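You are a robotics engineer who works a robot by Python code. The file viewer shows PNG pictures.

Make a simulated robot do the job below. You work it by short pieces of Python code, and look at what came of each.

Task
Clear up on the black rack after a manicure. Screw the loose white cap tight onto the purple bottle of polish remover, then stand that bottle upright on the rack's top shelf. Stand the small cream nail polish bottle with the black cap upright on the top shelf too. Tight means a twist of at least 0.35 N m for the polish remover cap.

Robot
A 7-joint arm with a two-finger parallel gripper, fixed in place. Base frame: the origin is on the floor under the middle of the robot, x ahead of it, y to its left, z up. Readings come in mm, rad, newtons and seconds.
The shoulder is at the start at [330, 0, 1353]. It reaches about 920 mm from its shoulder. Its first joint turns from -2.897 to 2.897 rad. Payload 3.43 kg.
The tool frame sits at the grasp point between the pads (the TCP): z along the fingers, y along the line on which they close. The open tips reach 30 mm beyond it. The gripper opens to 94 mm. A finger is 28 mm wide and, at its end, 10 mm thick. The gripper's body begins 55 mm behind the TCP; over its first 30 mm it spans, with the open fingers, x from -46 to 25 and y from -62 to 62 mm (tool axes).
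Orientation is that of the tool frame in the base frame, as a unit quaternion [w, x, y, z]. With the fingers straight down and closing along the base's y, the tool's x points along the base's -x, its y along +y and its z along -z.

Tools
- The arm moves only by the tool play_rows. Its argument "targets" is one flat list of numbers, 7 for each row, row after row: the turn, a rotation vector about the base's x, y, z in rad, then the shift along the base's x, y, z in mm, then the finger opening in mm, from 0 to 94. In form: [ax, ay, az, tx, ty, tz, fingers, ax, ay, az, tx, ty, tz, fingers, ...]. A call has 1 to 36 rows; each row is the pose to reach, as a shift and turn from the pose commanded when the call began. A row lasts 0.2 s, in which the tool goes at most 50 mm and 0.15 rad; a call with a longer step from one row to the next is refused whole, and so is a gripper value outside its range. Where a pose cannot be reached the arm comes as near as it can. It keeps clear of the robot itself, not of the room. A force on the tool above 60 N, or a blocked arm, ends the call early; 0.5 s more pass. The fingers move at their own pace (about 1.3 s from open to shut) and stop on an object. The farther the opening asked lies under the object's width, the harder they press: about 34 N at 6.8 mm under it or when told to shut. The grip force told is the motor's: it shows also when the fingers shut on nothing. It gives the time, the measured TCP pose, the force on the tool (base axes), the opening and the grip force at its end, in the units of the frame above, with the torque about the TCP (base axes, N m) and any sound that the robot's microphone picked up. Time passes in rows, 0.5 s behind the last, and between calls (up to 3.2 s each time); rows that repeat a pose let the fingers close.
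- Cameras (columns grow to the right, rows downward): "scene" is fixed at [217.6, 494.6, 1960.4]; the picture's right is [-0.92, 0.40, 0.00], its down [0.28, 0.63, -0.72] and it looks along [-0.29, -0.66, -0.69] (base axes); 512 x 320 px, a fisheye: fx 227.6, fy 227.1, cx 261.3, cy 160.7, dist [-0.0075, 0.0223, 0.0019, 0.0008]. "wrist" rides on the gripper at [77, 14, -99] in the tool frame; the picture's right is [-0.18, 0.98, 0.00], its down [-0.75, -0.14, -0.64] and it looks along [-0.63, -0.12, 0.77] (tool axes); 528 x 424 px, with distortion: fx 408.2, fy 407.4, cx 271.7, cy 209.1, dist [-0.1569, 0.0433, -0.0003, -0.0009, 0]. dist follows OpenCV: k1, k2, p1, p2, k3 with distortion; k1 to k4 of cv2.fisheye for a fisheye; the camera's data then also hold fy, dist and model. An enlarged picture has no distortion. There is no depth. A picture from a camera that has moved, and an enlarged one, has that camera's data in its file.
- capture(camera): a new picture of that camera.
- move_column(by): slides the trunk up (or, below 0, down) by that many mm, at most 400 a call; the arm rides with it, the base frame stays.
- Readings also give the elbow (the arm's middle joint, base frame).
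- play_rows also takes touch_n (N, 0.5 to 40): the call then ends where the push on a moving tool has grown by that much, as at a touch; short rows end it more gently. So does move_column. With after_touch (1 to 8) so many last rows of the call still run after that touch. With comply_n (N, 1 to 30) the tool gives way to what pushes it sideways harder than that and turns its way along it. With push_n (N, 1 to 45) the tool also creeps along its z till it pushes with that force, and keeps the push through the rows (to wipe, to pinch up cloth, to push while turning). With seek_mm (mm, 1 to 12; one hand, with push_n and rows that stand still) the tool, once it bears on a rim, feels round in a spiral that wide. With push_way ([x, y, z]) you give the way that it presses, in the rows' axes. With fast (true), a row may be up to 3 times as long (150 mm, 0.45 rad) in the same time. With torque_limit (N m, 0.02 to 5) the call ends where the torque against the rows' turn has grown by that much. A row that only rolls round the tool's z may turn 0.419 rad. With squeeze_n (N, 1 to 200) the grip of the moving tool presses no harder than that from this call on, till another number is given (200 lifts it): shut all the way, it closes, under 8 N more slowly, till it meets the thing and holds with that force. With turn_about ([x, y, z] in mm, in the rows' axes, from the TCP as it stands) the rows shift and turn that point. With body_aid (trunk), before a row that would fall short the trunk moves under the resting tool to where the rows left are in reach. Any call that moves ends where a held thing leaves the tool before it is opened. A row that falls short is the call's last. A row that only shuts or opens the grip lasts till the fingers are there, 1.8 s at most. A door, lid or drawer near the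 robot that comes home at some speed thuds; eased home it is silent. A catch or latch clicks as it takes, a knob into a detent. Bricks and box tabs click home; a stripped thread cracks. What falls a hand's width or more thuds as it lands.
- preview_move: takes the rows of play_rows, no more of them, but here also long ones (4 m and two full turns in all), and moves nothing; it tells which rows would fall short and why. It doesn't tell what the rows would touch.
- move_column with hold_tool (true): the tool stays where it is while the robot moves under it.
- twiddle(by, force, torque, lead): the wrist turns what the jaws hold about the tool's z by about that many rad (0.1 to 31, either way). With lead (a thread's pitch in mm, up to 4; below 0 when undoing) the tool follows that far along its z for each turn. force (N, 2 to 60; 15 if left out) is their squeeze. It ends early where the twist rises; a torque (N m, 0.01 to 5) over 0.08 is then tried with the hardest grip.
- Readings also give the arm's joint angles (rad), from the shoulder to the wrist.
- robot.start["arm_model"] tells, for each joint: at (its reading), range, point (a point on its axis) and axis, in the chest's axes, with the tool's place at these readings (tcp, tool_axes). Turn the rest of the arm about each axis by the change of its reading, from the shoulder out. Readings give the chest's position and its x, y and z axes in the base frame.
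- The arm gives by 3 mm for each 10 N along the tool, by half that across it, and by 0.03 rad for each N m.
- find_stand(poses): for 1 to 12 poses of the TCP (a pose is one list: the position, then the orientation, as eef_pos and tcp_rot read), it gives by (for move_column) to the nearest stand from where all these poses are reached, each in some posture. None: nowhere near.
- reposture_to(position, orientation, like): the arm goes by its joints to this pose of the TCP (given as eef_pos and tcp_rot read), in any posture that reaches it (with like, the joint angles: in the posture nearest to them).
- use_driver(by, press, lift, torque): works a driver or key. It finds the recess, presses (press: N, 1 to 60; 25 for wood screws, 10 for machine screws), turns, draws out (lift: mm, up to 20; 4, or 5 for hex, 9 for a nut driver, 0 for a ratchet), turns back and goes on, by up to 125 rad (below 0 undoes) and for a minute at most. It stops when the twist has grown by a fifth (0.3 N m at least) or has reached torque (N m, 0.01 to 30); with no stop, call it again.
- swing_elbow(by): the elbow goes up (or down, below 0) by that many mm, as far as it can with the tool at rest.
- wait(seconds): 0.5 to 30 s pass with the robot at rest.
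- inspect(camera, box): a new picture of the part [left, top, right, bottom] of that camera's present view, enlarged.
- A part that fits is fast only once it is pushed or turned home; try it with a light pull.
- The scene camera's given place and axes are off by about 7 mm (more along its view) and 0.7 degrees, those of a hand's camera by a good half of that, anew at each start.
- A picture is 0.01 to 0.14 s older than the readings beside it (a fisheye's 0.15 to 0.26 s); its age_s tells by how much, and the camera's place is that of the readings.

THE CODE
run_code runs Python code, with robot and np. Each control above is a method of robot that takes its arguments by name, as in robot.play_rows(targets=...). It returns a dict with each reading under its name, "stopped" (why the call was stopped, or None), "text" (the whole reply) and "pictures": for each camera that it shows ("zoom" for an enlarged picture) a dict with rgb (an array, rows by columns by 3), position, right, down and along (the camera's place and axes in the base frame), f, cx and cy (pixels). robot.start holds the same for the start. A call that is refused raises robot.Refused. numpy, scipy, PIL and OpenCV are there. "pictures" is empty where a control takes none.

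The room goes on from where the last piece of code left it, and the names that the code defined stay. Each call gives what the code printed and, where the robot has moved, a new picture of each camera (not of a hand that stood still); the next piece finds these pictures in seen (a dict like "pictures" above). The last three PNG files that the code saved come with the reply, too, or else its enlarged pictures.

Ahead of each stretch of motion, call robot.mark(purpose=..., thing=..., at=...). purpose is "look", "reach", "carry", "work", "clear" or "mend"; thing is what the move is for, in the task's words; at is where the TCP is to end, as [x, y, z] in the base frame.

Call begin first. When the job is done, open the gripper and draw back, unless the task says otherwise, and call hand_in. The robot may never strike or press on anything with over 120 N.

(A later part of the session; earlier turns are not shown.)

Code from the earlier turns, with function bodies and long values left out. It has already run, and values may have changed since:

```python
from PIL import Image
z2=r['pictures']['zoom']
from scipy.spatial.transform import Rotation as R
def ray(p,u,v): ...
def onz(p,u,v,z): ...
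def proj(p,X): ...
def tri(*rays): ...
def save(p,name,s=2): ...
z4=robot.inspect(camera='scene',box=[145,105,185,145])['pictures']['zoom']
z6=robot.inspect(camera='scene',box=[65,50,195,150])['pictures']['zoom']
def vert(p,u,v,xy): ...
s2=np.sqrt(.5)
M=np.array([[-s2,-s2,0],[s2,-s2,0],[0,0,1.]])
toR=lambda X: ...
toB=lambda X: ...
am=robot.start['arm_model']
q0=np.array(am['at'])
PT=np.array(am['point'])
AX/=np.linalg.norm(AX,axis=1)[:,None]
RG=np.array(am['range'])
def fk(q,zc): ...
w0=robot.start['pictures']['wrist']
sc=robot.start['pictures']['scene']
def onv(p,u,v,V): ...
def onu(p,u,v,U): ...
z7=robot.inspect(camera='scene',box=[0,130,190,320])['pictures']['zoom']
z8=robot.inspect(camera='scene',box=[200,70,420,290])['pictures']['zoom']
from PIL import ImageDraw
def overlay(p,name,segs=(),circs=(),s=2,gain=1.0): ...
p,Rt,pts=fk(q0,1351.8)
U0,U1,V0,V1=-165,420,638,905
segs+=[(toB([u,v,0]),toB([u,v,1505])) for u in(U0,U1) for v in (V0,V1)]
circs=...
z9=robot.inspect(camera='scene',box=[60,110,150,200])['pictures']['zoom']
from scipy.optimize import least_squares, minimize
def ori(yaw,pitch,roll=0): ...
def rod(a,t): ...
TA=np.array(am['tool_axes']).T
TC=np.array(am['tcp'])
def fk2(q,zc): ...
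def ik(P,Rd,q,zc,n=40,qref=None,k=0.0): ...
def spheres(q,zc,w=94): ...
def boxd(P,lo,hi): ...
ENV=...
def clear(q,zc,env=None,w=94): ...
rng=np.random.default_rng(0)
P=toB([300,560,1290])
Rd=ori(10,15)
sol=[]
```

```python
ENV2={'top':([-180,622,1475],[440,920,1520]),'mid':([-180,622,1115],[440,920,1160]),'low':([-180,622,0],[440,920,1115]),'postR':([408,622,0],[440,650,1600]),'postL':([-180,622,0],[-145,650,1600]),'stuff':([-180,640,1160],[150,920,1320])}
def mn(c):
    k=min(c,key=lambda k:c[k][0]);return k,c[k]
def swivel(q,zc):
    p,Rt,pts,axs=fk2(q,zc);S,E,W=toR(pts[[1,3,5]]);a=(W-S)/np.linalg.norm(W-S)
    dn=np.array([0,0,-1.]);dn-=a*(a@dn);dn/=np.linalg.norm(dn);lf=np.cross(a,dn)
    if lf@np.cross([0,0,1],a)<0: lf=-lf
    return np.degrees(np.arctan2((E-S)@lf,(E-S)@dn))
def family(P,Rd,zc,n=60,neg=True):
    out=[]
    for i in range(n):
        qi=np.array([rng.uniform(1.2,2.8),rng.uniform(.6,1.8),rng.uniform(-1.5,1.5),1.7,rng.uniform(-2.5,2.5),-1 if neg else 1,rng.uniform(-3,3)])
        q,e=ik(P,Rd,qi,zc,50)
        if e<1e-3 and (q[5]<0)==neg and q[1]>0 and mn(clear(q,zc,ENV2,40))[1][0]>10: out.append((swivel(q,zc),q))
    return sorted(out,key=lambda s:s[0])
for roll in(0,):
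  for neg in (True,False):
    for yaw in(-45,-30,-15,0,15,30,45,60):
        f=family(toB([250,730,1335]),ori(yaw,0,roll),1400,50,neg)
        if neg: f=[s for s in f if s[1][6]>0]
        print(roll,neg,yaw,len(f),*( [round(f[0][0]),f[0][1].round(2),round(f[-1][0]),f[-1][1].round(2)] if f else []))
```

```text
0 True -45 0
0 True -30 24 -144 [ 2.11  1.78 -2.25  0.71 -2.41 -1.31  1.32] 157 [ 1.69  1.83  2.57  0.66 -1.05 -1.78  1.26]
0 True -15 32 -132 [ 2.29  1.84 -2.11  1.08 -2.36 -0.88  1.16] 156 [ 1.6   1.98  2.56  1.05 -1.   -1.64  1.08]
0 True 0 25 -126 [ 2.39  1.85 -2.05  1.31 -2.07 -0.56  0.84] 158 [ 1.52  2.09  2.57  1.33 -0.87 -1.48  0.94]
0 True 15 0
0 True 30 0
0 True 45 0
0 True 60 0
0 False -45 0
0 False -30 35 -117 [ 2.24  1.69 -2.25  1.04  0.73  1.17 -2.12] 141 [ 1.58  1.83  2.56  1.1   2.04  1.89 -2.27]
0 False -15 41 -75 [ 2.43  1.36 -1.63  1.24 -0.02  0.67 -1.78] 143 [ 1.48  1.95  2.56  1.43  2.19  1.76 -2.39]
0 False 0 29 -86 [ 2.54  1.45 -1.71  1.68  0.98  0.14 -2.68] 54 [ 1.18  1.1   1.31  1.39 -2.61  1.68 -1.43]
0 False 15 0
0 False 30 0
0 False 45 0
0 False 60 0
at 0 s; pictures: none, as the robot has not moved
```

```python
ENV2['stuff']=([-180,640,1160],[100,920,1270])
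for neg in (True,False):
    for yaw in(-40,-30,-15,0,15,30,45,60):
        f=family(toB([250,730,1335]),ori(yaw,0,0),1400,70,neg)
        print(neg,yaw,sorted(set((int(round(s[0]/15)*15),int(np.sign(s[1][6] if neg else s[1][4]))) for s in f)))
```

```text
True -40 []
True -30 [(-135, 1), (-120, 1), (-60, 1), (-45, 1), (-30, 1), (0, 1), (15, 1), (30, 1), (45, 1), (120, 1), (135, 1), (150, 1)]
True -15 [(-135, 1), (-120, 1), (-105, 1), (-30, 1), (-15, 1), (0, 1), (15, 1), (30, 1), (45, 1), (75, 1), (120, 1), (135, 1), (150, 1)]
True 0 [(-120, 1), (-105, 1), (-90, 1), (-45, 1), (-30, 1), (-15, 1), (0, 1), (15, 1), (30, 1), (45, 1), (75, 1), (105, 1), (120, 1), (135, 1), (150, 1), (165, 1)]
True 15 [(-75, -1), (-60, -1), (-45, -1), (-30, -1), (-15, 1), (0, 1), (15, 1), (30, 1), (45, 1), (150, 1)]
True 30 [(-120, -1), (-105, -1), (-75, -1), (-60, -1), (-45, -1), (-30, -1), (-15, -1), (0, 1), (15, 1), (30, 1), (45, 1)]
True 45 [(-105, -1), (-75, -1)]
True 60 []
False -40 []
False -30 [(-120, 1), (-90, 1), (-75, -1), (-75, 1), (-60, -1), (-45, -1), (-30, -1), (-15, -1), (0, -1), (15, -1), (30, -1), (120, 1), (135, 1)]
False -15 [(-90, 1), (-75, -1), (-75, 1), (-60, -1), (-45, -1), (-30, -1), (-15, -1), (0, -1), (15, -1), (30, -1), (45, -1), (105, 1), (120, 1), (135, 1)]
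False 0 [(-90, 1), (-75, -1), (-60, -1), (-45, -1), (-30, -1), (-15, -1), (0, -1), (15, -1), (30, -1), (135, 1)]
False 15 [(-105, 1), (-90, -1), (-60, -1), (-45, -1), (-30, -1), (-15, -1), (0, -1), (15, -1), (30, -1), (60, -1)]
False 30 [(-150, 1), (-75, -1), (-60, -1), (-45, -1), (-30, -1), (-15, -1), (0, -1), (15, -1), (30, -1)]
False 45 [(45, -1)]
False 60 [(0, 1), (15, 1)]
at 0 s; pictures: none, as the robot has not moved
```

```python
import time
def selfd(q,zc):
    C,r,nm=spheres(q,zc);p,Rt,pts,axs=fk2(q,zc);nm=np.array(nm)
    H=np.isin(nm,['body','cam','fing','fl']);S=toR(pts[1])
    A=np.vstack([S,S+[0,0,90],C[nm=='upper']]);ra=np.r_[85,85,r[nm=='upper']]
    return (np.linalg.norm(C[H][:,None]-A[None],axis=2)-r[H][:,None]-ra[None]).min(1)
def alld(q,zc,env):
    C,r,nm=spheres(q,zc)
    d=np.min([boxd(C,lo,hi)-r for lo,hi in env.values()]+[boxd(toB(C),[-185,-75,0],[10,75,zc+300])-r,boxd(toB(C),[-300,-70,zc+100],[430,70,zc+300])-r,boxd(toB(C),[330,30,zc-50],[540,260,zc+300])-r],axis=0)
    return np.r_[d,selfd(q,zc)]
Pg=toB([250,510,1340]);Rg=ori(12,0)
qg,e=ik(Pg,Rg,[2.02,.727,.015,1.9,1.,-1.58,2.7],1352);print(qg,e,swivel(qg,1352),clear(qg,1352))
qs=np.clip(q0,RG[:,0],RG[:,1])
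for t in np.linspace(0,1,11):
    q=qs+t*(qg-qs);print(round(t,1),toR(fk2(q,1352)[0]).round(),clear(q,1352),selfd(q,1352).min().round())
N=10
def res(x):
    Q=np.vstack([qs,x.reshape(-1,7),qg])
    out=[(np.diff(Q,axis=0)*[2,2,1.5,1.5,1,1,.7]).ravel(),2*np.diff(Q,2,axis=0).ravel()]
    for q in Q[1:-1]:
        out.append(np.maximum(0,65-alld(q,1352,ENV))*.02);out.append(np.maximum(0,q-(RG[:,1]-.12))*5);out.append(np.maximum(0,(RG[:,0]+.12)-q)*5)
    return np.concatenate(out)
t0=time.time()
o=least_squares(res,np.linspace(qs,qg,N+1)[1:-1].ravel(),max_nfev=25);print(time.time()-t0)
Q=np.vstack([qs,o.x.reshape(-1,7),qg])
for q in Q:
    p,Rt,pts,_=fk2(q,1352);print(q.round(2),toR(p).round(),toR(Rt[:,2]).round(2),round(swivel(q,1352)),mn(clear(q,1352)),selfd(q,1352).min().round())
```

```text
[ 2.011  0.606  0.139  2.182  1.131 -1.488  2.784] 1.0021445266194527e-07 7.567392356050413 {'rack': (70, 'fing'), 'towel': (310, 'upper'), 'shower': (274, 'upper'), 'wall': (330, 'fing'), 'col': (188, 'upper')}
0.0 [-300.  609. 1350.] {'rack': (23, 'fore'), 'towel': (-12, 'body'), 'shower': (125, 'body'), 'wall': (590, 'upper'), 'col': (270, 'upper')} 126.0
0.1 [-289.  630. 1367.] {'rack': (13, 'wrist'), 'towel': (-40, 'body'), 'shower': (147, 'fing'), 'wall': (573, 'upper'), 'col': (264, 'upper')} 141.0
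0.2 [-266.  651. 1387.] {'rack': (-46, 'wrist'), 'towel': (-42, 'body'), 'shower': (165, 'fing'), 'wall': (558, 'upper'), 'col': (258, 'upper')} 161.0
0.3 [-230.  669. 1407.] {'rack': (-66, 'body'), 'towel': (-42, 'body'), 'shower': (203, 'fing'), 'wall': (546, 'upper'), 'col': (252, 'upper')} 185.0
0.4 [-180.  683. 1425.] {'rack': (-74, 'body'), 'towel': (-51, 'fing'), 'shower': (263, 'fing'), 'wall': (538, 'upper'), 'col': (245, 'upper')} 192.0
0.5 [-118.  689. 1437.] {'rack': (-79, 'fing'), 'towel': (12, 'fing'), 'shower': (287, 'upper'), 'wall': (535, 'upper'), 'col': (240, 'upper')} 197.0
0.6 [ -46.  683. 1441.] {'rack': (-113, 'fing'), 'towel': (95, 'fing'), 'shower': (287, 'upper'), 'wall': (517, 'wrist'), 'col': (232, 'upper')} 203.0
0.7 [  31.  664. 1434.] {'rack': (-93, 'fing'), 'towel': (155, 'fing'), 'shower': (285, 'upper'), 'wall': (461, 'wrist'), 'col': (223, 'upper')} 210.0
0.8 [ 111.  629. 1415.] {'rack': (-51, 'fing'), 'towel': (222, 'fing'), 'shower': (283, 'upper'), 'wall': (416, 'wrist'), 'col': (213, 'upper')} 219.0
0.9 [ 186.  578. 1383.] {'rack': (11, 'fing'), 'towel': (295, 'fing'), 'shower': (279, 'upper'), 'wall': (382, 'body'), 'col': (202, 'upper')} 229.0
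1.0 [ 250.  510. 1340.] {'rack': (70, 'fing'), 'towel': (310, 'upper'), 'shower': (274, 'upper'), 'wall': (330, 'fing'), 'col': (188, 'upper')} 241.0
5.449971914291382
[ 1.53  1.64 -0.94  2.23  2.05 -2.01  0.83] [-300.  609. 1350.] [-0.  0. -1.] -75 ('towel', (-12, 'body')) 126.0
[ 1.6   1.51 -0.64  2.45  2.23 -1.87  1.  ] [-309.  526. 1375.] [-0.3   0.03 -0.95] -61 ('towel', (52, 'body')) 92.0
[ 1.67  1.39 -0.4   2.48  2.29 -1.76  1.16] [-290.  506. 1420.] [-0.58  0.09 -0.81] -43 ('rack', (60, 'wrist')) 83.0
[ 1.74  1.29 -0.23  2.46  2.26 -1.68  1.34] [-255.  511. 1465.] [-0.77  0.21 -0.6 ] -28 ('rack', (65, 'body')) 83.0
[ 1.79  1.22 -0.11  2.43  2.16 -1.62  1.53] [-206.  521. 1505.] [-0.83  0.39 -0.39] -16 ('rack', (69, 'fing')) 97.0
[ 1.85  1.15 -0.01  2.41  2.03 -1.56  1.73] [-144.  529. 1537.] [-0.8   0.58 -0.18] -7 ('rack', (65, 'fing')) 124.0
[ 1.9   1.08  0.07  2.38  1.87 -1.52  1.93] [ -68.  531. 1558.] [-0.67  0.75  0.01] 0 ('rack', (65, 'fing')) 161.0
[ 1.94  1.    0.12  2.35  1.7  -1.49  2.13] [  17.  528. 1558.] [-0.47  0.87  0.15] 5 ('rack', (64, 'fing')) 201.0
[ 1.97  0.91  0.15  2.3   1.51 -1.48  2.35] [ 104.  526. 1526.] [-0.24  0.95  0.2 ] 8 ('rack', (65, 'fing')) 216.0
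[ 1.99  0.77  0.15  2.24  1.32 -1.48  2.56] [ 186.  523. 1454.] [-0.    0.99  0.15] 8 ('rack', (65, 'fing')) 229.0
[ 2.01  0.61  0.14  2.18  1.13 -1.49  2.78] [ 250.  510. 1340.] [ 0.21  0.98 -0.  ] 8 ('rack', (70, 'fing')) 241.0
at 0 s; pictures: none, as the robot has not moved
```

```python
from scipy.interpolate import CubicSpline, PchipInterpolator
from scipy.spatial.transform import Slerp, RotationSpline
def quat2R(q): return R.from_quat([q[1],q[2],q[3],q[0]]).as_matrix()
def R2quat(Rm):
    q=R.from_matrix(Rm).as_quat();return [float(q[3]),float(q[0]),float(q[1]),float(q[2])]
cmdP=np.array([643.0,-218.8,1350.5]);cmdR=quat2R([0,0,1,0]);cmdW=94
def rows_from(poses,P0=None,R0=None):
    P0=cmdP if P0 is None else P0;R0=cmdR if R0 is None else R0
    out=[]
    for P,Rm,w in poses: out+=list(R.from_matrix(Rm@R0.T).as_rotvec())+list(P-P0)+[w]
    return [float(x) for x in out]
def resample(Ps,Rs,Ws,dl=35,da=.12,ease=True):
    Ps=np.array(Ps);Rr=R.from_matrix(np.array(Rs))
    d=np.maximum(np.linalg.norm(np.diff(Ps,axis=0),axis=1)/dl,(Rr[1:]*Rr[:-1].inv()).magnitude()/da)+1e-9
    s=np.r_[0,np.cumsum(d)];n=max(1,int(np.ceil(s[-1]+(1.0 if ease else 0))))
    wt=np.ones(n)
    if ease and n>2: wt[0]=wt[-1]=.5
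    t=np.minimum(np.cumsum(wt)/wt.sum()*s[-1],s[-1])
    Ro=Slerp(s,Rr)(t).as_matrix()
    return [(np.array([np.interp(a,s,Ps[:,k]) for k in range(3)]),Ro[i],float(np.interp(a,s,Ws))) for i,a in enumerate(t)]
def simulate(poses,q,zc,env,qref=None,k=0,show=False):
    worst=(999,);
    for i,(P,Rm,w) in enumerate(poses):
        q,e=ik(P,Rm,q,zc,30,qref,k);c=mn(clear(q,zc,env,w))
        if show: print(i,q.round(2),toR(P).round(),round(swivel(q,zc)),c,round(e,3))
        if i>1 and c[1][0]<worst[0]: worst=(c[1][0],i,c)
    return q.round(2),round(swivel(q,zc)),round(e,3),worst
cs=CubicSpline(np.arange(len(Q)),Q);F=[fk2(q,1352.1) for q in cs(np.linspace(0,10,200))]
path1=resample([f[0] for f in F],[f[1] for f in F],np.interp(np.linspace(0,1,200),[0,1],[94,94]),40,.13)
print(len(path1))
for qr,k in[(None,0),(q0,.03),(q0,.2),(RG.mean(1),.03),(RG.mean(1),.2)]: print(simulate(path1,qs,1352,ENV,qr,k))
r=robot.preview_move(targets=rows_from(path1));print(r)
```

```text
32
(array([ 2.5 ,  0.63, -0.46,  2.19,  1.23, -1.19,  2.9 ]), -13, np.float64(0.0), (51, 2, ('towel', (51, 'body'))))
(array([ 2.26,  0.6 , -0.16,  2.19,  1.18, -1.34,  2.84]), -3, np.float64(0.0), (51, 2, ('towel', (51, 'body'))))
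(array([ 2.07,  0.6 ,  0.06,  2.18,  1.15, -1.45,  2.8 ]), 5, np.float64(0.0), (51, 2, ('towel', (51, 'body'))))
(array([ 1.7 ,  0.69,  0.52,  2.17,  1.04, -1.69,  2.69]), 22, np.float64(0.0), (51, 2, ('towel', (51, 'body'))))
(array([ 1.38,  0.96,  0.96,  2.15,  0.8 , -2.01,  2.46]), 48, np.float64(0.0), (51, 2, ('towel', (51, 'body'))))
{'stopped': None, 'text': "would fall short: row 26 (row 26: the arm would meet the robot's body; short by 19.0 mm and 3.822 rad; another posture of the arm reaches the last pose; with body_aid the robot looks for a place from which the rows are in reach)", 'would fall short': "row 26 (row 26: the arm would meet the robot's body; short by 19.0 mm and 3.822 rad; another posture of the arm reaches the last pose; with body_aid the robot looks for a place from which the rows are in reach)", 'pictures': {}}
at 0 s; pictures: scene, wrist
```

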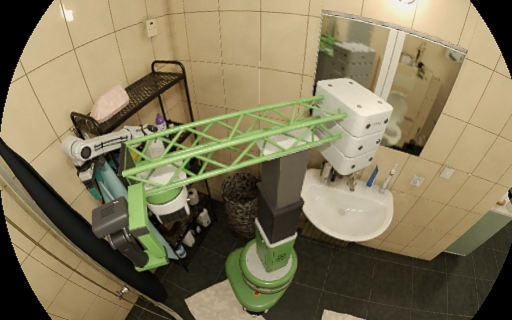

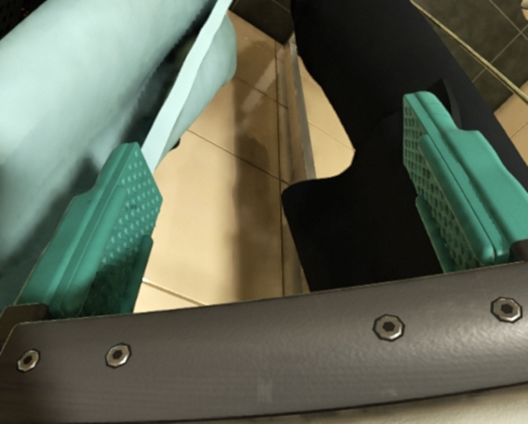

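```python
def rows_from(poses,P0=None,R0=None):
    P0=cmdP if P0 is None else P0;R0=cmdR if R0 is None else R0
    out=[];last=np.zeros(3)
    for P,Rm,w in poses:
        rv=R.from_matrix(Rm@R0.T).as_rotvec();n=np.linalg.norm(rv)
        if n>1e-6:
            alt=rv*(1-2*np.pi/n)
            if np.linalg.norm(alt-last)<np.linalg.norm(rv-last): rv=alt
        last=rv;out+=list(rv)+list(P-P0)+[w]
    return [float(x) for x in out]
print(robot.preview_move(targets=rows_from(path1))['text'])
simulate(path1,qs,1352,ENV,show=True)
for i,(P,Rm,w) in enumerate(path1): print(i,toR(Rm[:,2]).round(2),toR(Rm[:,0]).round(2),'cam',toR(P+Rm@[77,14,-99]).round(),toR(Rm@[-.63,-.12,.77]).round(2))
```

```text
every row is in reach
0 [ 1.55  1.63 -0.89  2.29  2.09 -1.97  0.85] [-305.  590. 1353.] -74 ('towel', (-1, 'body')) 0.0
1 [ 1.59  1.6  -0.79  2.39  2.17 -1.89  0.91] [-310.  553. 1361.] -70 ('towel', (28, 'body')) 0.0
2 [ 1.64  1.56 -0.68  2.45  2.23 -1.81  0.96] [-309.  528. 1374.] -66 ('towel', (51, 'body')) 0.0
3 [ 1.69  1.53 -0.6   2.48  2.27 -1.75  1.  ] [-305.  515. 1388.] -61 ('rack', (52, 'wrist')) 0.0
4 [ 1.74  1.49 -0.53  2.48  2.29 -1.7   1.04] [-298.  508. 1404.] -56 ('rack', (53, 'wrist')) 0.0
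5 [ 1.78  1.46 -0.48  2.48  2.31 -1.65  1.08] [-290.  506. 1420.] -51 ('rack', (59, 'wrist')) 0.0
6 [ 1.82  1.43 -0.43  2.47  2.31 -1.6   1.13] [-280.  506. 1436.] -47 ('rack', (60, 'body')) 0.0
7 [ 1.86  1.4  -0.39  2.46  2.31 -1.56  1.18] [-268.  508. 1451.] -43 ('rack', (61, 'body')) 0.0
8 [ 1.9   1.37 -0.36  2.45  2.3  -1.52  1.23] [-255.  511. 1465.] -40 ('rack', (65, 'body')) 0.0
9 [ 1.94  1.34 -0.34  2.44  2.28 -1.48  1.28] [-240.  515. 1479.] -37 ('rack', (69, 'body')) 0.0
10 [ 1.98  1.32 -0.32  2.43  2.26 -1.44  1.34] [-224.  518. 1493.] -34 ('rack', (73, 'body')) 0.0
11 [ 2.02  1.29 -0.3   2.43  2.23 -1.4   1.4 ] [-206.  521. 1505.] -31 ('rack', (69, 'fing')) 0.0
12 [ 2.06  1.26 -0.28  2.42  2.2  -1.36  1.47] [-186.  525. 1517.] -29 ('rack', (66, 'fing')) 0.0
13 [ 2.1   1.24 -0.27  2.41  2.17 -1.33  1.53] [-165.  527. 1528.] -27 ('rack', (65, 'fing')) 0.0
14 [ 2.14  1.21 -0.26  2.4   2.13 -1.29  1.6 ] [-142.  529. 1538.] -25 ('rack', (65, 'fing')) 0.0
15 [ 2.17  1.19 -0.26  2.39  2.09 -1.26  1.67] [-118.  530. 1546.] -23 ('rack', (64, 'fing')) 0.0
16 [ 2.21  1.16 -0.25  2.38  2.04 -1.22  1.74] [ -93.  531. 1553.] -22 ('rack', (65, 'fing')) 0.0
17 [ 2.25  1.13 -0.25  2.38  1.99 -1.19  1.82] [ -67.  531. 1558.] -21 ('rack', (65, 'fing')) 0.0
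18 [ 2.28  1.11 -0.26  2.37  1.94 -1.17  1.9 ] [ -40.  530. 1561.] -20 ('rack', (64, 'fing')) 0.0
19 [ 2.31  1.08 -0.27  2.35  1.89 -1.14  1.98] [ -13.  529. 1561.] -19 ('rack', (64, 'fing')) 0.0
20 [ 2.34  1.05 -0.28  2.34  1.84 -1.12  2.06] [  15.  528. 1558.] -18 ('rack', (64, 'fing')) 0.0
21 [ 2.36  1.02 -0.29  2.33  1.78 -1.11  2.15] [  42.  527. 1552.] -18 ('rack', (64, 'fing')) 0.0
22 [ 2.39  0.98 -0.31  2.32  1.72 -1.1   2.23] [  69.  527. 1543.] -17 ('rack', (64, 'fing')) 0.0
23 [ 2.41  0.95 -0.33  2.3   1.66 -1.09  2.32] [  95.  527. 1530.] -17 ('rack', (64, 'fing')) 0.0
24 [ 2.42  0.92 -0.35  2.29  1.6  -1.09  2.4 ] [ 121.  526. 1515.] -17 ('rack', (65, 'fing')) 0.0
25 [ 2.44  0.88 -0.37  2.27  1.54 -1.1   2.49] [ 145.  526. 1496.] -16 ('rack', (65, 'fing')) 0.0
26 [ 2.45  0.84 -0.39  2.26  1.48 -1.11  2.57] [ 168.  524. 1474.] -16 ('rack', (65, 'fing')) 0.0
27 [ 2.47  0.8  -0.4   2.24  1.43 -1.12  2.65] [ 190.  523. 1449.] -15 ('rack', (65, 'fing')) 0.0
28 [ 2.48  0.75 -0.42  2.23  1.37 -1.13  2.72] [ 210.  520. 1421.] -15 ('rack', (65, 'fing')) 0.0
29 [ 2.49  0.71 -0.44  2.21  1.31 -1.15  2.79] [ 228.  517. 1390.] -14 ('rack', (67, 'fing')) 0.0
30 [ 2.5   0.66 -0.45  2.2   1.26 -1.18  2.86] [ 243.  513. 1357.] -13 ('rack', (69, 'fing')) 0.0
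31 [ 2.5   0.63 -0.46  2.19  1.23 -1.19  2.9 ] [ 250.  510. 1340.] -13 ('rack', (70, 'fing')) 0.0
0 [-0.05  0.   -1.  ] [ 0.72 -0.69 -0.04] cam [-254.  526. 1449.] [-0.41  0.53 -0.75]
1 [-0.17  0.01 -0.99] [ 0.73 -0.67 -0.13] cam [-247.  489. 1450.] [-0.51  0.52 -0.69]
2 [-0.29  0.02 -0.96] [ 0.69 -0.69 -0.23] cam [-237.  462. 1454.] [-0.58  0.54 -0.62]
3 [-0.4   0.04 -0.92] [ 0.62 -0.72 -0.3 ] cam [-227.  445. 1459.] [-0.62  0.57 -0.55]
4 [-0.5   0.06 -0.87] [ 0.54 -0.76 -0.36] cam [-217.  434. 1467.] [-0.64  0.6  -0.48]
5 [-0.58  0.09 -0.81] [ 0.44 -0.8  -0.41] cam [-208.  427. 1475.] [-0.65  0.64 -0.42]
6 [-0.66  0.12 -0.74] [ 0.34 -0.84 -0.44] cam [-198.  422. 1483.] [-0.64  0.69 -0.36]
7 [-0.72  0.16 -0.68] [ 0.22 -0.87 -0.45] cam [-189.  419. 1491.] [-0.61  0.73 -0.31]
8 [-0.77  0.21 -0.61] [ 0.11 -0.89 -0.45] cam [-180.  416. 1500.] [-0.58  0.77 -0.26]
9 [-0.8   0.27 -0.54] [-0.01 -0.9  -0.43] cam [-170.  414. 1509.] [-0.54  0.81 -0.23]
10 [-0.82  0.33 -0.46] [-0.13 -0.9  -0.41] cam [-160.  412. 1518.] [-0.49  0.85 -0.19]
11 [-0.83  0.39 -0.39] [-0.24 -0.89 -0.38] cam [-149.  411. 1527.] [-0.43  0.89 -0.16]
12 [-0.83  0.46 -0.32] [-0.35 -0.87 -0.33] cam [-137.  410. 1536.] [-0.37  0.92 -0.14]
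13 [-0.82  0.52 -0.25] [-0.45 -0.85 -0.28] cam [-124.  409. 1544.] [-0.3   0.95 -0.13]
14 [-0.79  0.58 -0.18] [-0.55 -0.81 -0.21] cam [-109.  408. 1552.] [-0.24  0.97 -0.12]
15 [-0.76  0.64 -0.11] [-0.63 -0.77 -0.14] cam [ -94.  407. 1560.] [-0.17  0.98 -0.11]
16 [-0.72  0.7  -0.05] [-0.69 -0.72 -0.06] cam [ -77.  407. 1567.] [-0.11  0.99 -0.12]
17 [-0.67  0.75  0.01] [-0.75 -0.67  0.03] cam [ -58.  406. 1573.] [-0.05  0.99 -0.13]
18 [-0.61  0.79  0.07] [-0.78 -0.61  0.13] cam [ -38.  405. 1578.] [ 0.01  0.99 -0.15]
19 [-0.54  0.83  0.11] [-0.8  -0.55  0.22] cam [ -17.  404. 1580.] [ 0.06  0.99 -0.17]
20 [-0.47  0.87  0.15] [-0.81 -0.49  0.33] cam [   5.  404. 1581.] [ 0.1   0.98 -0.2 ]
21 [-0.4   0.9   0.18] [-0.79 -0.44  0.43] cam [  28.  405. 1580.] [ 0.13  0.96 -0.24]
22 [-0.33  0.92  0.19] [-0.76 -0.38  0.53] cam [  51.  406. 1576.] [ 0.16  0.95 -0.28]
23 [-0.26  0.94  0.2 ] [-0.71 -0.33  0.62] cam [  75.  408. 1569.] [ 0.17  0.93 -0.33]
24 [-0.19  0.96  0.2 ] [-0.65 -0.28  0.71] cam [ 100.  410. 1559.] [ 0.18  0.91 -0.37]
25 [-0.12  0.97  0.19] [-0.57 -0.23  0.79] cam [ 124.  412. 1546.] [ 0.17  0.89 -0.42]
26 [-0.05  0.98  0.17] [-0.49 -0.18  0.86] cam [ 148.  413. 1529.] [ 0.16  0.87 -0.46]
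27 [0.01 0.99 0.15] [-0.39 -0.13  0.91] cam [ 172.  414. 1510.] [ 0.14  0.85 -0.51]
28 [0.07 0.99 0.11] [-0.28 -0.09  0.95] cam [ 194.  414. 1487.] [ 0.12  0.83 -0.55]
29 [0.13 0.99 0.07] [-0.17 -0.05  0.98] cam [ 215.  413. 1461.] [ 0.09  0.81 -0.58]
30 [0.18 0.98 0.03] [-0.06 -0.02  1.  ] cam [ 234.  412. 1433.] [ 0.06  0.79 -0.62]
31 [ 0.21  0.98 -0.  ] [-0.  0.  1.] cam [ 243.  410. 1417.] [ 0.04  0.78 -0.63]
at 0 s; pictures: scene, wrist
```

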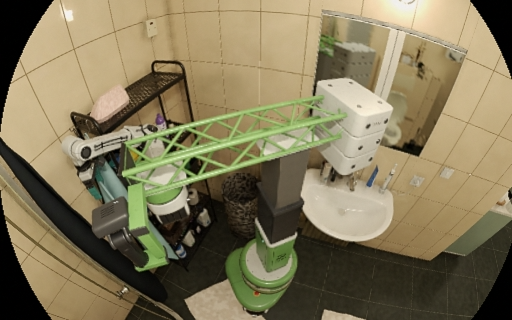

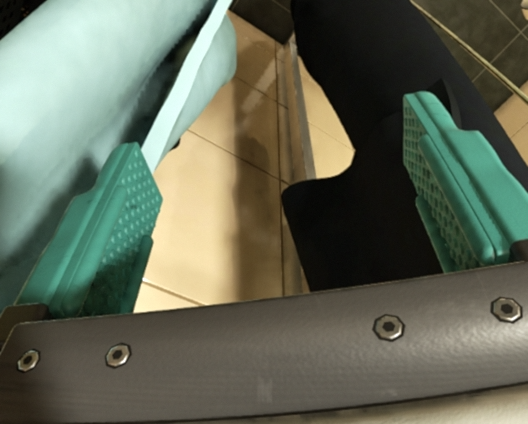

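```python
LOG=[]
def state(r,pr=True):
    global curP,curR,curq,curz,last
    last=r;curP=np.array(r['eef_pos']);curR=quat2R(r['tcp_rot']);curq=np.array(r['joint angles']);curz=r['chest position'][2]
    LOG.append(r)
    if pr:
        z=toR(curR[:,2]);y=toR(curR[:,1])
        print('t',r['clock'],'stop',r['stopped'],'P',toR(curP).round(1),'yaw %.1f pitch %.1f roll %.1f'%(np.degrees(np.arctan2(z[0],z[1])),-np.degrees(np.arcsin(z[2])),-np.degrees(np.arcsin(y[2]))),'F',toR(r['ft_force']).round(1),'T',toR(r['wrist_torque']).round(3),'w',r['grip_width'],r['finger_force'])
        print('   q',curq,'zc',curz,'sw',round(swivel(curq,curz)),{k:v for k,v in r.items() if k not in robot.start})
def play(poses,**kw):
    global cmdP,cmdR,cmdW
    r=robot.play_rows(targets=rows_from(poses),**kw);state(r)
    if r['stopped'] or 'push_n' in kw or 'comply_n' in kw: cmdP,cmdR,cmdW=curP.copy(),curR.copy(),poses[-1][2]
    else: cmdP,cmdR,cmdW=poses[-1]
    return r
def mark(purpose,thing,P): robot.mark(purpose=purpose,thing=thing,at=[float(x) for x in P])
mark('reach','loose white cap',toB([365,680,1172]))
r=play(path1[:25]);print(r['pictures'].keys())
wA=robot.capture(camera='wrist')['pictures']['wrist'];save(wA,'a.png')
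```

```text
t 5.5 stop None P [ 119.2  525.7 1515.7] yaw -11.1 pitch -11.6 roll -42.3 F [ 0.1 -0.4  0.4] T [-0.028 -0.     0.02 ] w 94.1 0.1
   q [ 2.457  0.927 -0.384  2.292  1.614 -1.063  2.409] zc 1352.2 sw -19 {"joints allow a turn about the tool's z of": [0.524, -5.411]}
dict_keys([])
at 6 s; pictures: scene, wrist, a.png
```

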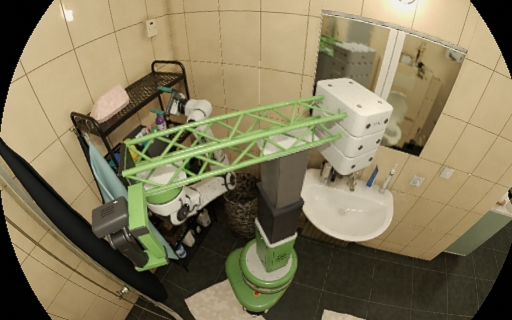

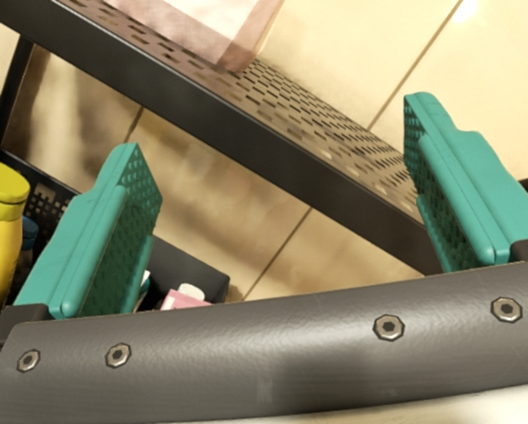

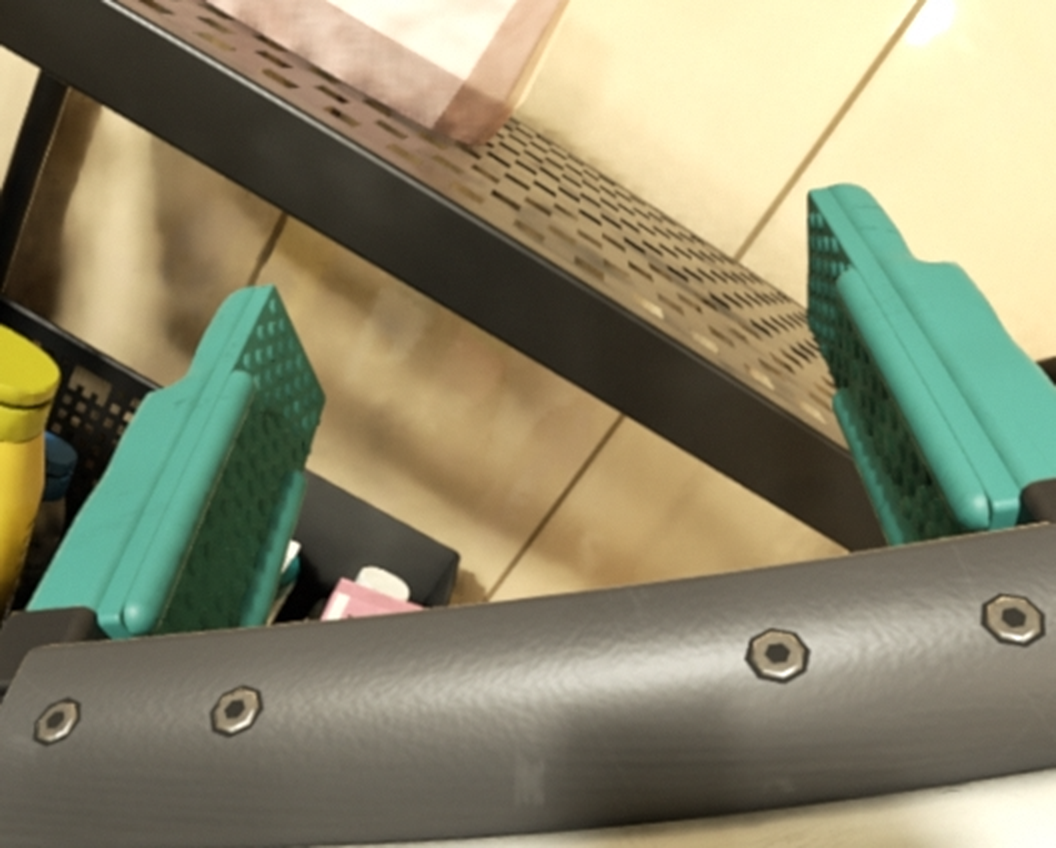

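```python
sA=robot.inspect(camera='scene',box=[140,100,195,155])['pictures']['zoom'];sA2=robot.inspect(camera='scene',box=[145,75,200,130])['pictures']['zoom']
poseA=(curP.copy(),curR.copy())
def spline(keys,dl=35,da=.12,ease=True):
    # keys: list of (P_base,R,w); starts at the commanded pose
    Ps=np.array([cmdP]+[k[0] for k in keys]);Rs=R.from_matrix(np.array([cmdR]+[k[1] for k in keys]));Ws=[cmdW]+[k[2] for k in keys]
    d=np.maximum(np.linalg.norm(np.diff(Ps,axis=0),axis=1)/dl,(Rs[1:]*Rs[:-1].inv()).magnitude()/da)+1e-6
    s=np.r_[0,np.cumsum(d)];t=np.linspace(0,s[-1],200)
    return resample(PchipInterpolator(s,Ps)(t),Slerp(s,Rs)(t).as_matrix(),np.interp(t,s,Ws),dl,da,ease)
pp=spline([(toB([190,515,1440]),path1[27][1],94),(toB([270,505,1310]),ori(18,4),94)],40,.13)
print(len(pp),simulate(pp,curq,curz,ENV),robot.preview_move(targets=rows_from(pp))['text'])
r=play(pp)
wB=robot.capture(camera='wrist')['pictures']['wrist'];poseB=(curP.copy(),curR.copy())
overlay(sA,'a.png',gain=1.3);overlay(wB,'b.png',gain=1.3)
```

```text
9 (array([ 2.54,  0.61, -0.53,  2.18,  1.09, -1.18,  2.92]), -14, np.float64(0.0), (70, 8, ('rack', (70, 'fing')))) every row is in reach
t 7.8 stop None P [ 268.7  504.2 1309.9] yaw 18.2 pitch 3.8 roll -0.0 F [-0.5 -0.2  0.1] T [-0.007  0.021  0.02 ] w 94.1 0.1
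   q [ 2.37   0.569 -0.318  2.178  1.066 -1.279  2.871] zc 1351.4 sw -6 {"joints allow a turn about the tool's z of": [0.175, -5.934]}
at 8 s; pictures: scene, wrist, a.png, b.png
```

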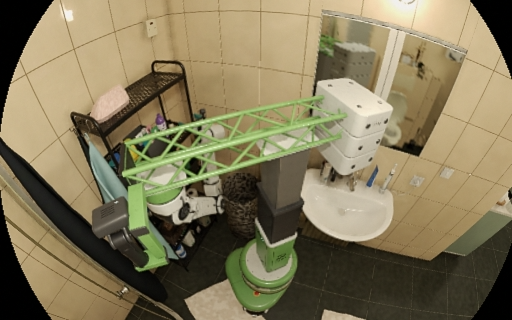

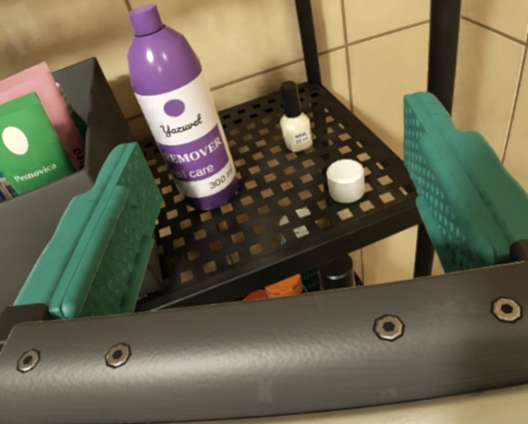

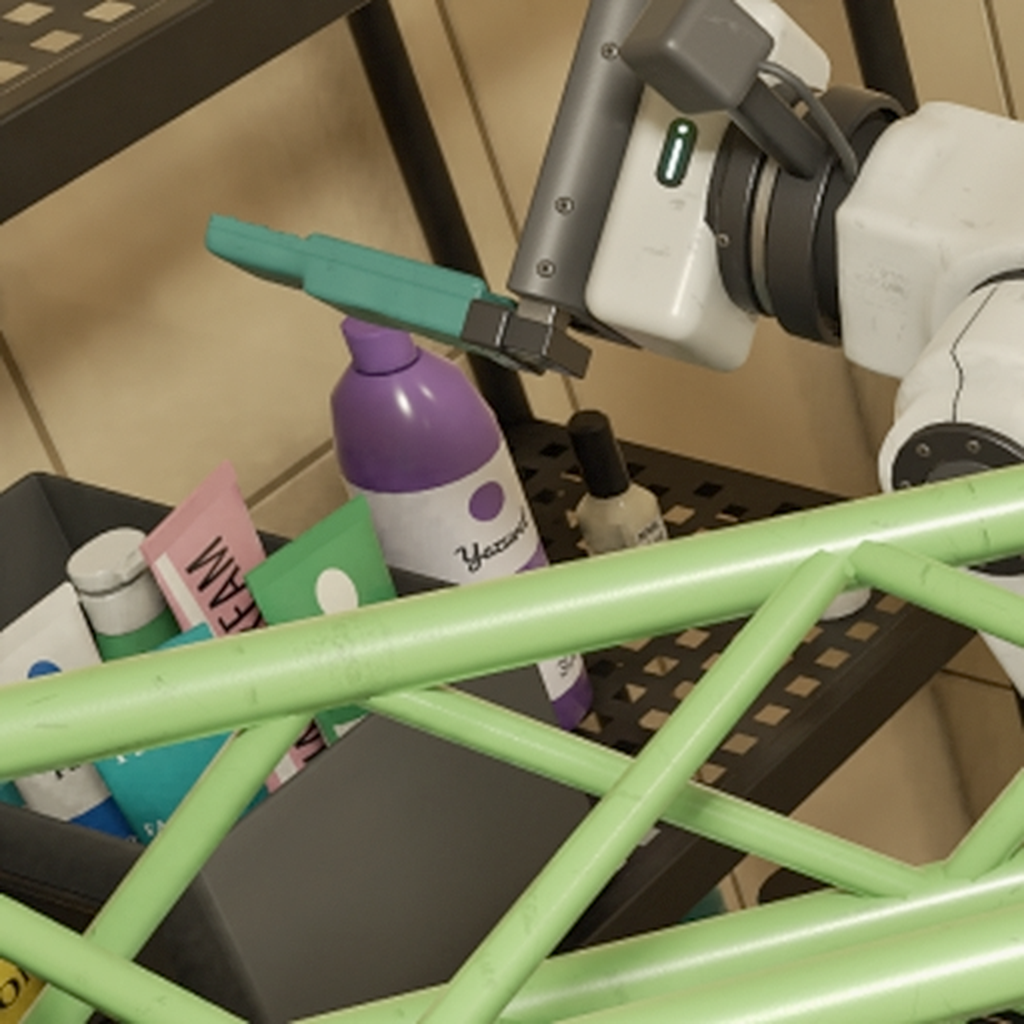

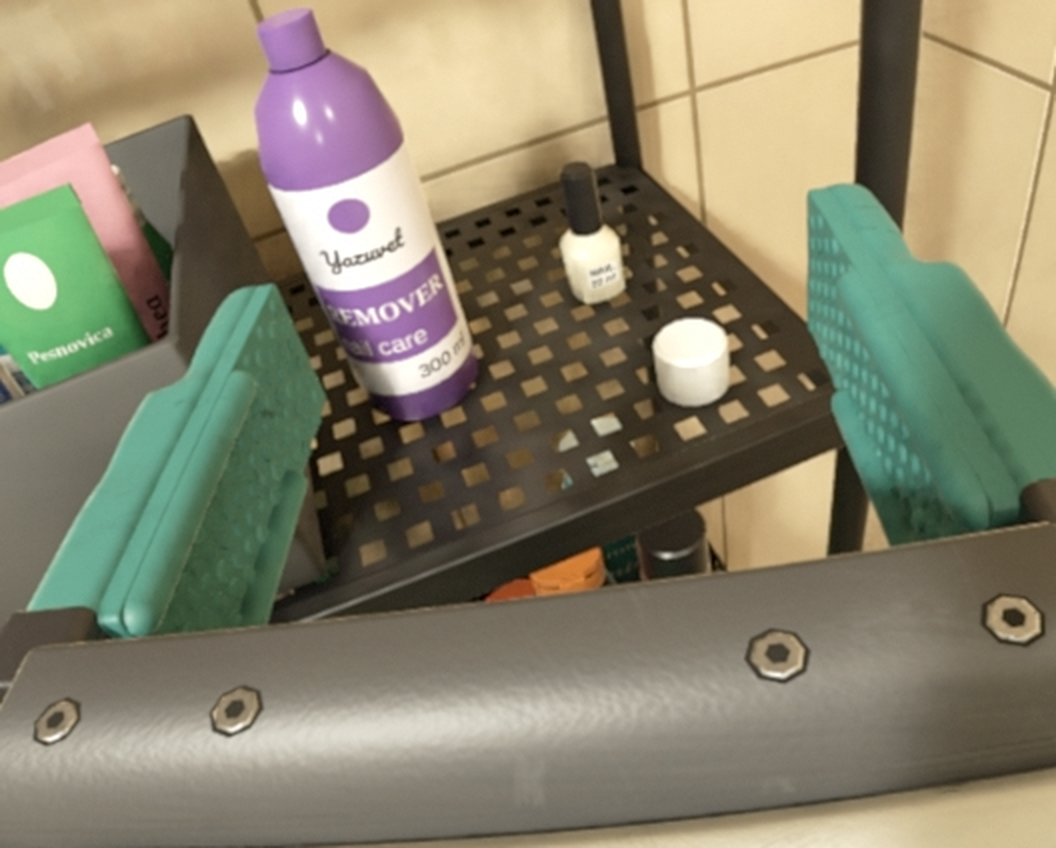

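```python
def px(u,v,s=2): return u/s-.5,v/s-.5
def T2(a,pa,b,pb):
    X,e=tri(ray(a,*px(*pa)),ray(b,*px(*pb)));return toR(X).round(1),np.round(e,1)
print('neck top',T2(wB,(286,19),z4,(384,326)))
print('polish top',T2(wB,(577,171),z4,(630,440)))
print('dot',T2(wB,(349,215),z4,(514,532)))
print('pink corner',T2(wB,(91,124),sA,(231,461)))
print('green corner',T2(wB,(71,185),sA,(365,495)))
zB1=robot.inspect(camera='wrist',box=[80,0,300,220])['pictures']['zoom']
zB2=robot.inspect(camera='wrist',box=[255,72,395,212])['pictures']['zoom']
zB3=robot.inspect(camera='wrist',box=[105,0,195,90])['pictures']['zoom']
save(zB1,'a.png');save(zB2,'b.png');save(zB3,'c.png')
for z in(wB,zB1,zB2,zB3): print({a:b for a,b in z.items() if a!='rgb'},z['rgb'].shape)
```

```text
neck top (array([ 250.7,  729.5, 1327.3]), array([4., 4.]))
polish top (array([ 353.8,  757.3, 1217.5]), array([4.1, 4.1]))
dot (array([ 247.2,  701.6, 1260. ]), array([4.3, 4.3]))
pink corner (array([ 172.3,  724.6, 1317.3]), array([4.6, 4.6]))
green corner (array([ 173. ,  667.8, 1317.2]), array([4.6, 4.6]))
{'position': array([ 110.7, -470. , 1393.7]), 'right': array([-0.881, -0.435, -0.184]), 'down': array([-0.187,  0.68 , -0.709]), 'along': array([ 0.434, -0.59 , -0.681]), 'f': 408.2, 'cx': 271.7, 'cy': 209.1, 'fy': 407.4, 'dist': array([-0.157,  0.043, -0.   , -0.001,  0.   ]), 'model': 'radial', 'age_s': 0.043} (424, 528, 3)
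{'position': array([ 110.7, -470. , 1393.7]), 'right': array([-0.881, -0.435, -0.184]), 'down': array([-0.187,  0.68 , -0.709]), 'along': array([ 0.434, -0.59 , -0.681]), 'f': 730.9, 'cx': 422.4, 'cy': 404.6, 'age_s': 0.043} (425, 528, 3)
{'position': array([ 110.7, -470. , 1393.7]), 'right': array([-0.881, -0.435, -0.184]), 'down': array([-0.187,  0.68 , -0.709]), 'along': array([ 0.434, -0.59 , -0.681]), 'f': 1196.9, 'cx': 101.8, 'cy': 416.2, 'age_s': 0.043} (425, 528, 3)
{'position': array([ 110.7, -470. , 1393.7]), 'right': array([-0.881, -0.435, -0.184]), 'down': array([-0.187,  0.68 , -0.709]), 'along': array([ 0.434, -0.59 , -0.681]), 'f': 1690.9, 'cx': 794.8, 'cy': 928.6, 'age_s': 0.043} (425, 528, 3)
at 8 s; pictures: a.png, b.png, c.png
```

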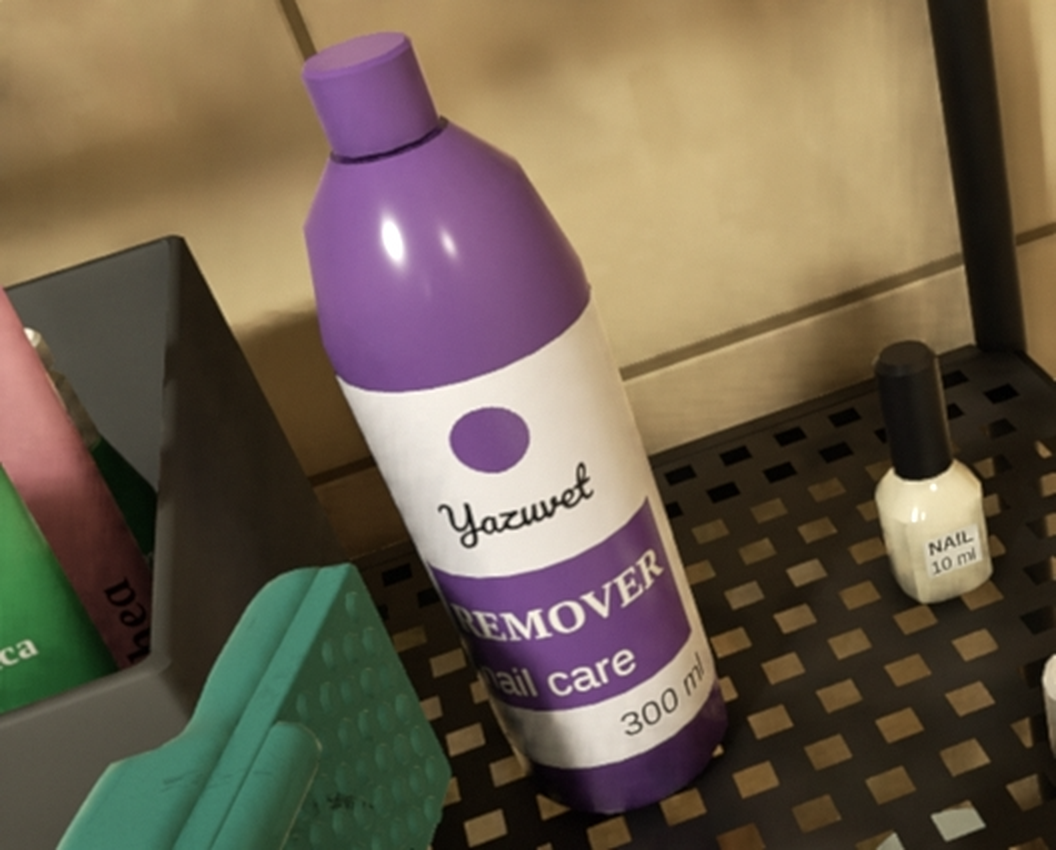

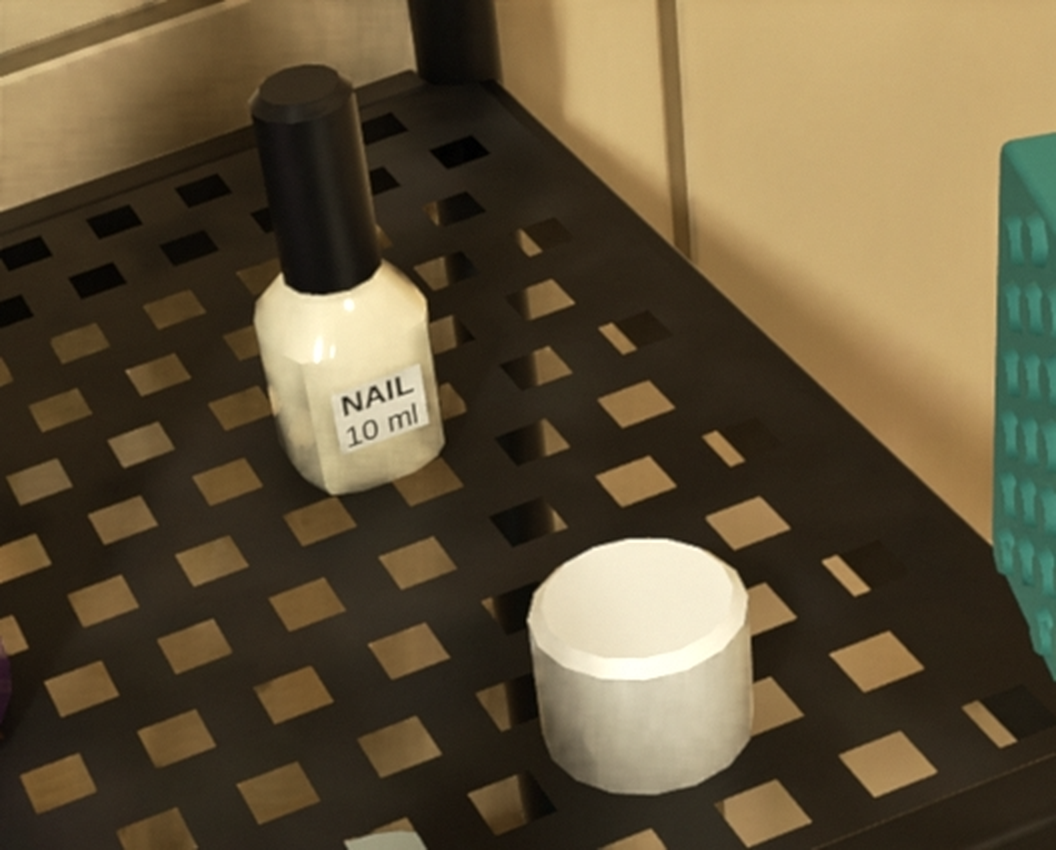

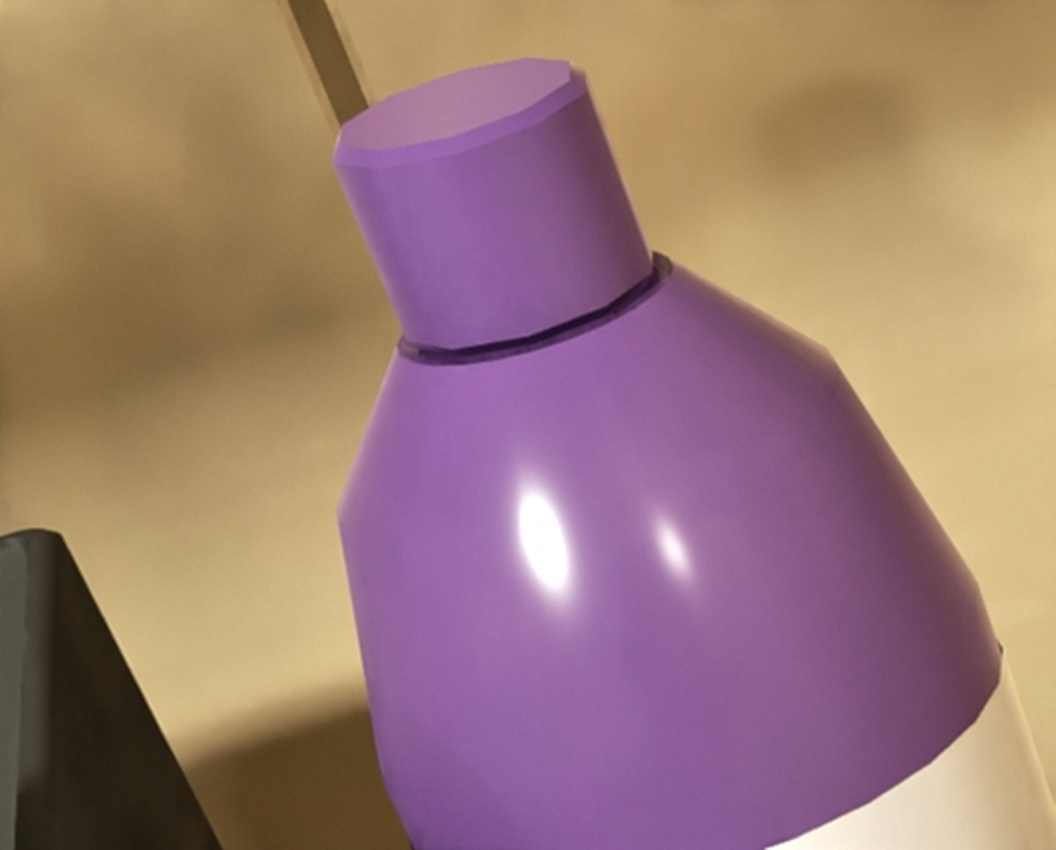

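```python
for z in(1146,1150,1154):
    print(z,'base front',toR(onz(zB1,*px(612,813),z)).round(1),'edge',[toR(onz(wB,*px(*a),z)).round(1) for a in[(400,585),(600,500),(800,415)]],'cap base front',toR(onz(zB2,*px(645,794),z)).round(1),'polish front',toR(onz(zB2,*px(370,487),z)).round(1))
for z in(1168,1172,1176): print('cap top',toR(onz(zB2,*px(637,598),z)).round(1))
print('box corner base',toR(onz(wB,*px(325,582),1150)),'top',onv(wB,*px(180,352),640),onu(wB,*px(190,117),185))
print('post',onv(wB,*px(860,100),640),onv(wB,*px(918,100),640))
for V in (620,630):print('top rim',[onv(wA,*px(*a),V).round(1) for a in[(300,108),(600,290),(800,415),(300,222),(600,402),(800,522)]])
def boxsegs(P,Rm,lo,hi):
    import itertools
    c=list(itertools.product(*zip(lo,hi)));return [(P+Rm@np.array(a),P+Rm@np.array(b)) for a in c for b in c if a<b and sum(x!=y for x,y in zip(a,b))==1]
P,Rm=poseA
sg=boxsegs(P,Rm,[-46,-55,-105],[25,55,-55])+boxsegs(P,Rm,[-14,47,-55],[14,57,30])+boxsegs(P,Rm,[-14,-57,-55],[14,-47,30])
overlay(sA2,'a.png',sg,[(P+Rm@[77,14,-99],5),(P+Rm@[87,16,-111],24),(P+Rm@[0,0,-135],40)],gain=1.2)
P,Rm=poseB
sg=boxsegs(P,Rm,[-14,47,-45],[14,57,30])+boxsegs(P,Rm,[-14,-57,-45],[14,-47,30])+[(P+Rm@[25,-50,-55],P+Rm@[25,50,-55]),(P+Rm@[0,-47,0],P+Rm@[0,47,0])]
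overlay(wB,'b.png',sg,gain=1.2)
```

```text
1146 base front [ 239.4  704.2 1146. ] edge [array([ 214.3,  614.9, 1146. ]), array([ 299.4,  618.7, 1146. ]), array([ 391.7,  621.6, 1146. ])] cap base front [ 355.5  648.9 1146. ] polish front [ 348.6  742.2 1146. ]
1150 base front [ 239.6  699.5 1150. ] edge [array([ 215. ,  611.6, 1150. ]), array([ 298.6,  615.3, 1150. ]), array([ 389.5,  618.2, 1150. ])] cap base front [ 353.8  645.  1150. ] polish front [ 347.1  736.9 1150. ]
1154 base front [ 239.8  694.7 1154. ] edge [array([ 215.6,  608.3, 1154. ]), array([ 297.9,  612. , 1154. ]), array([ 387.3,  614.8, 1154. ])] cap base front [ 352.2  641.2 1154. ] polish front [ 345.6  731.5 1154. ]
cap top [ 363.8  665.4 1168. ]
cap top [ 361.8  660.9 1172. ]
cap top [ 359.9  656.4 1176. ]
box corner base [ 186.565  626.444 1150.   ] top [ 182.337  640.    1260.478] [ 185.     840.206 1269.665]
post [ 425.158  640.    1268.184] [ 450.807  640.    1261.473]
top rim [array([  41.5,  620. , 1512.7]), array([ 132.2,  620. , 1513.5]), array([ 199.8,  620. , 1514.5]), array([  54.7,  620. , 1486.2]), array([ 150.2,  620. , 1486.5]), array([ 222.6,  620. , 1487.1])]
top rim [array([  38.7,  630. , 1510.5]), array([ 133.8,  630. , 1511.3]), array([ 204.6,  630. , 1512.3]), array([  52.6,  630. , 1482.7]), array([ 152.6,  630. , 1483. ]), array([ 228.4,  630. , 1483.6])]
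at 8 s; pictures: a.png, b.png
```

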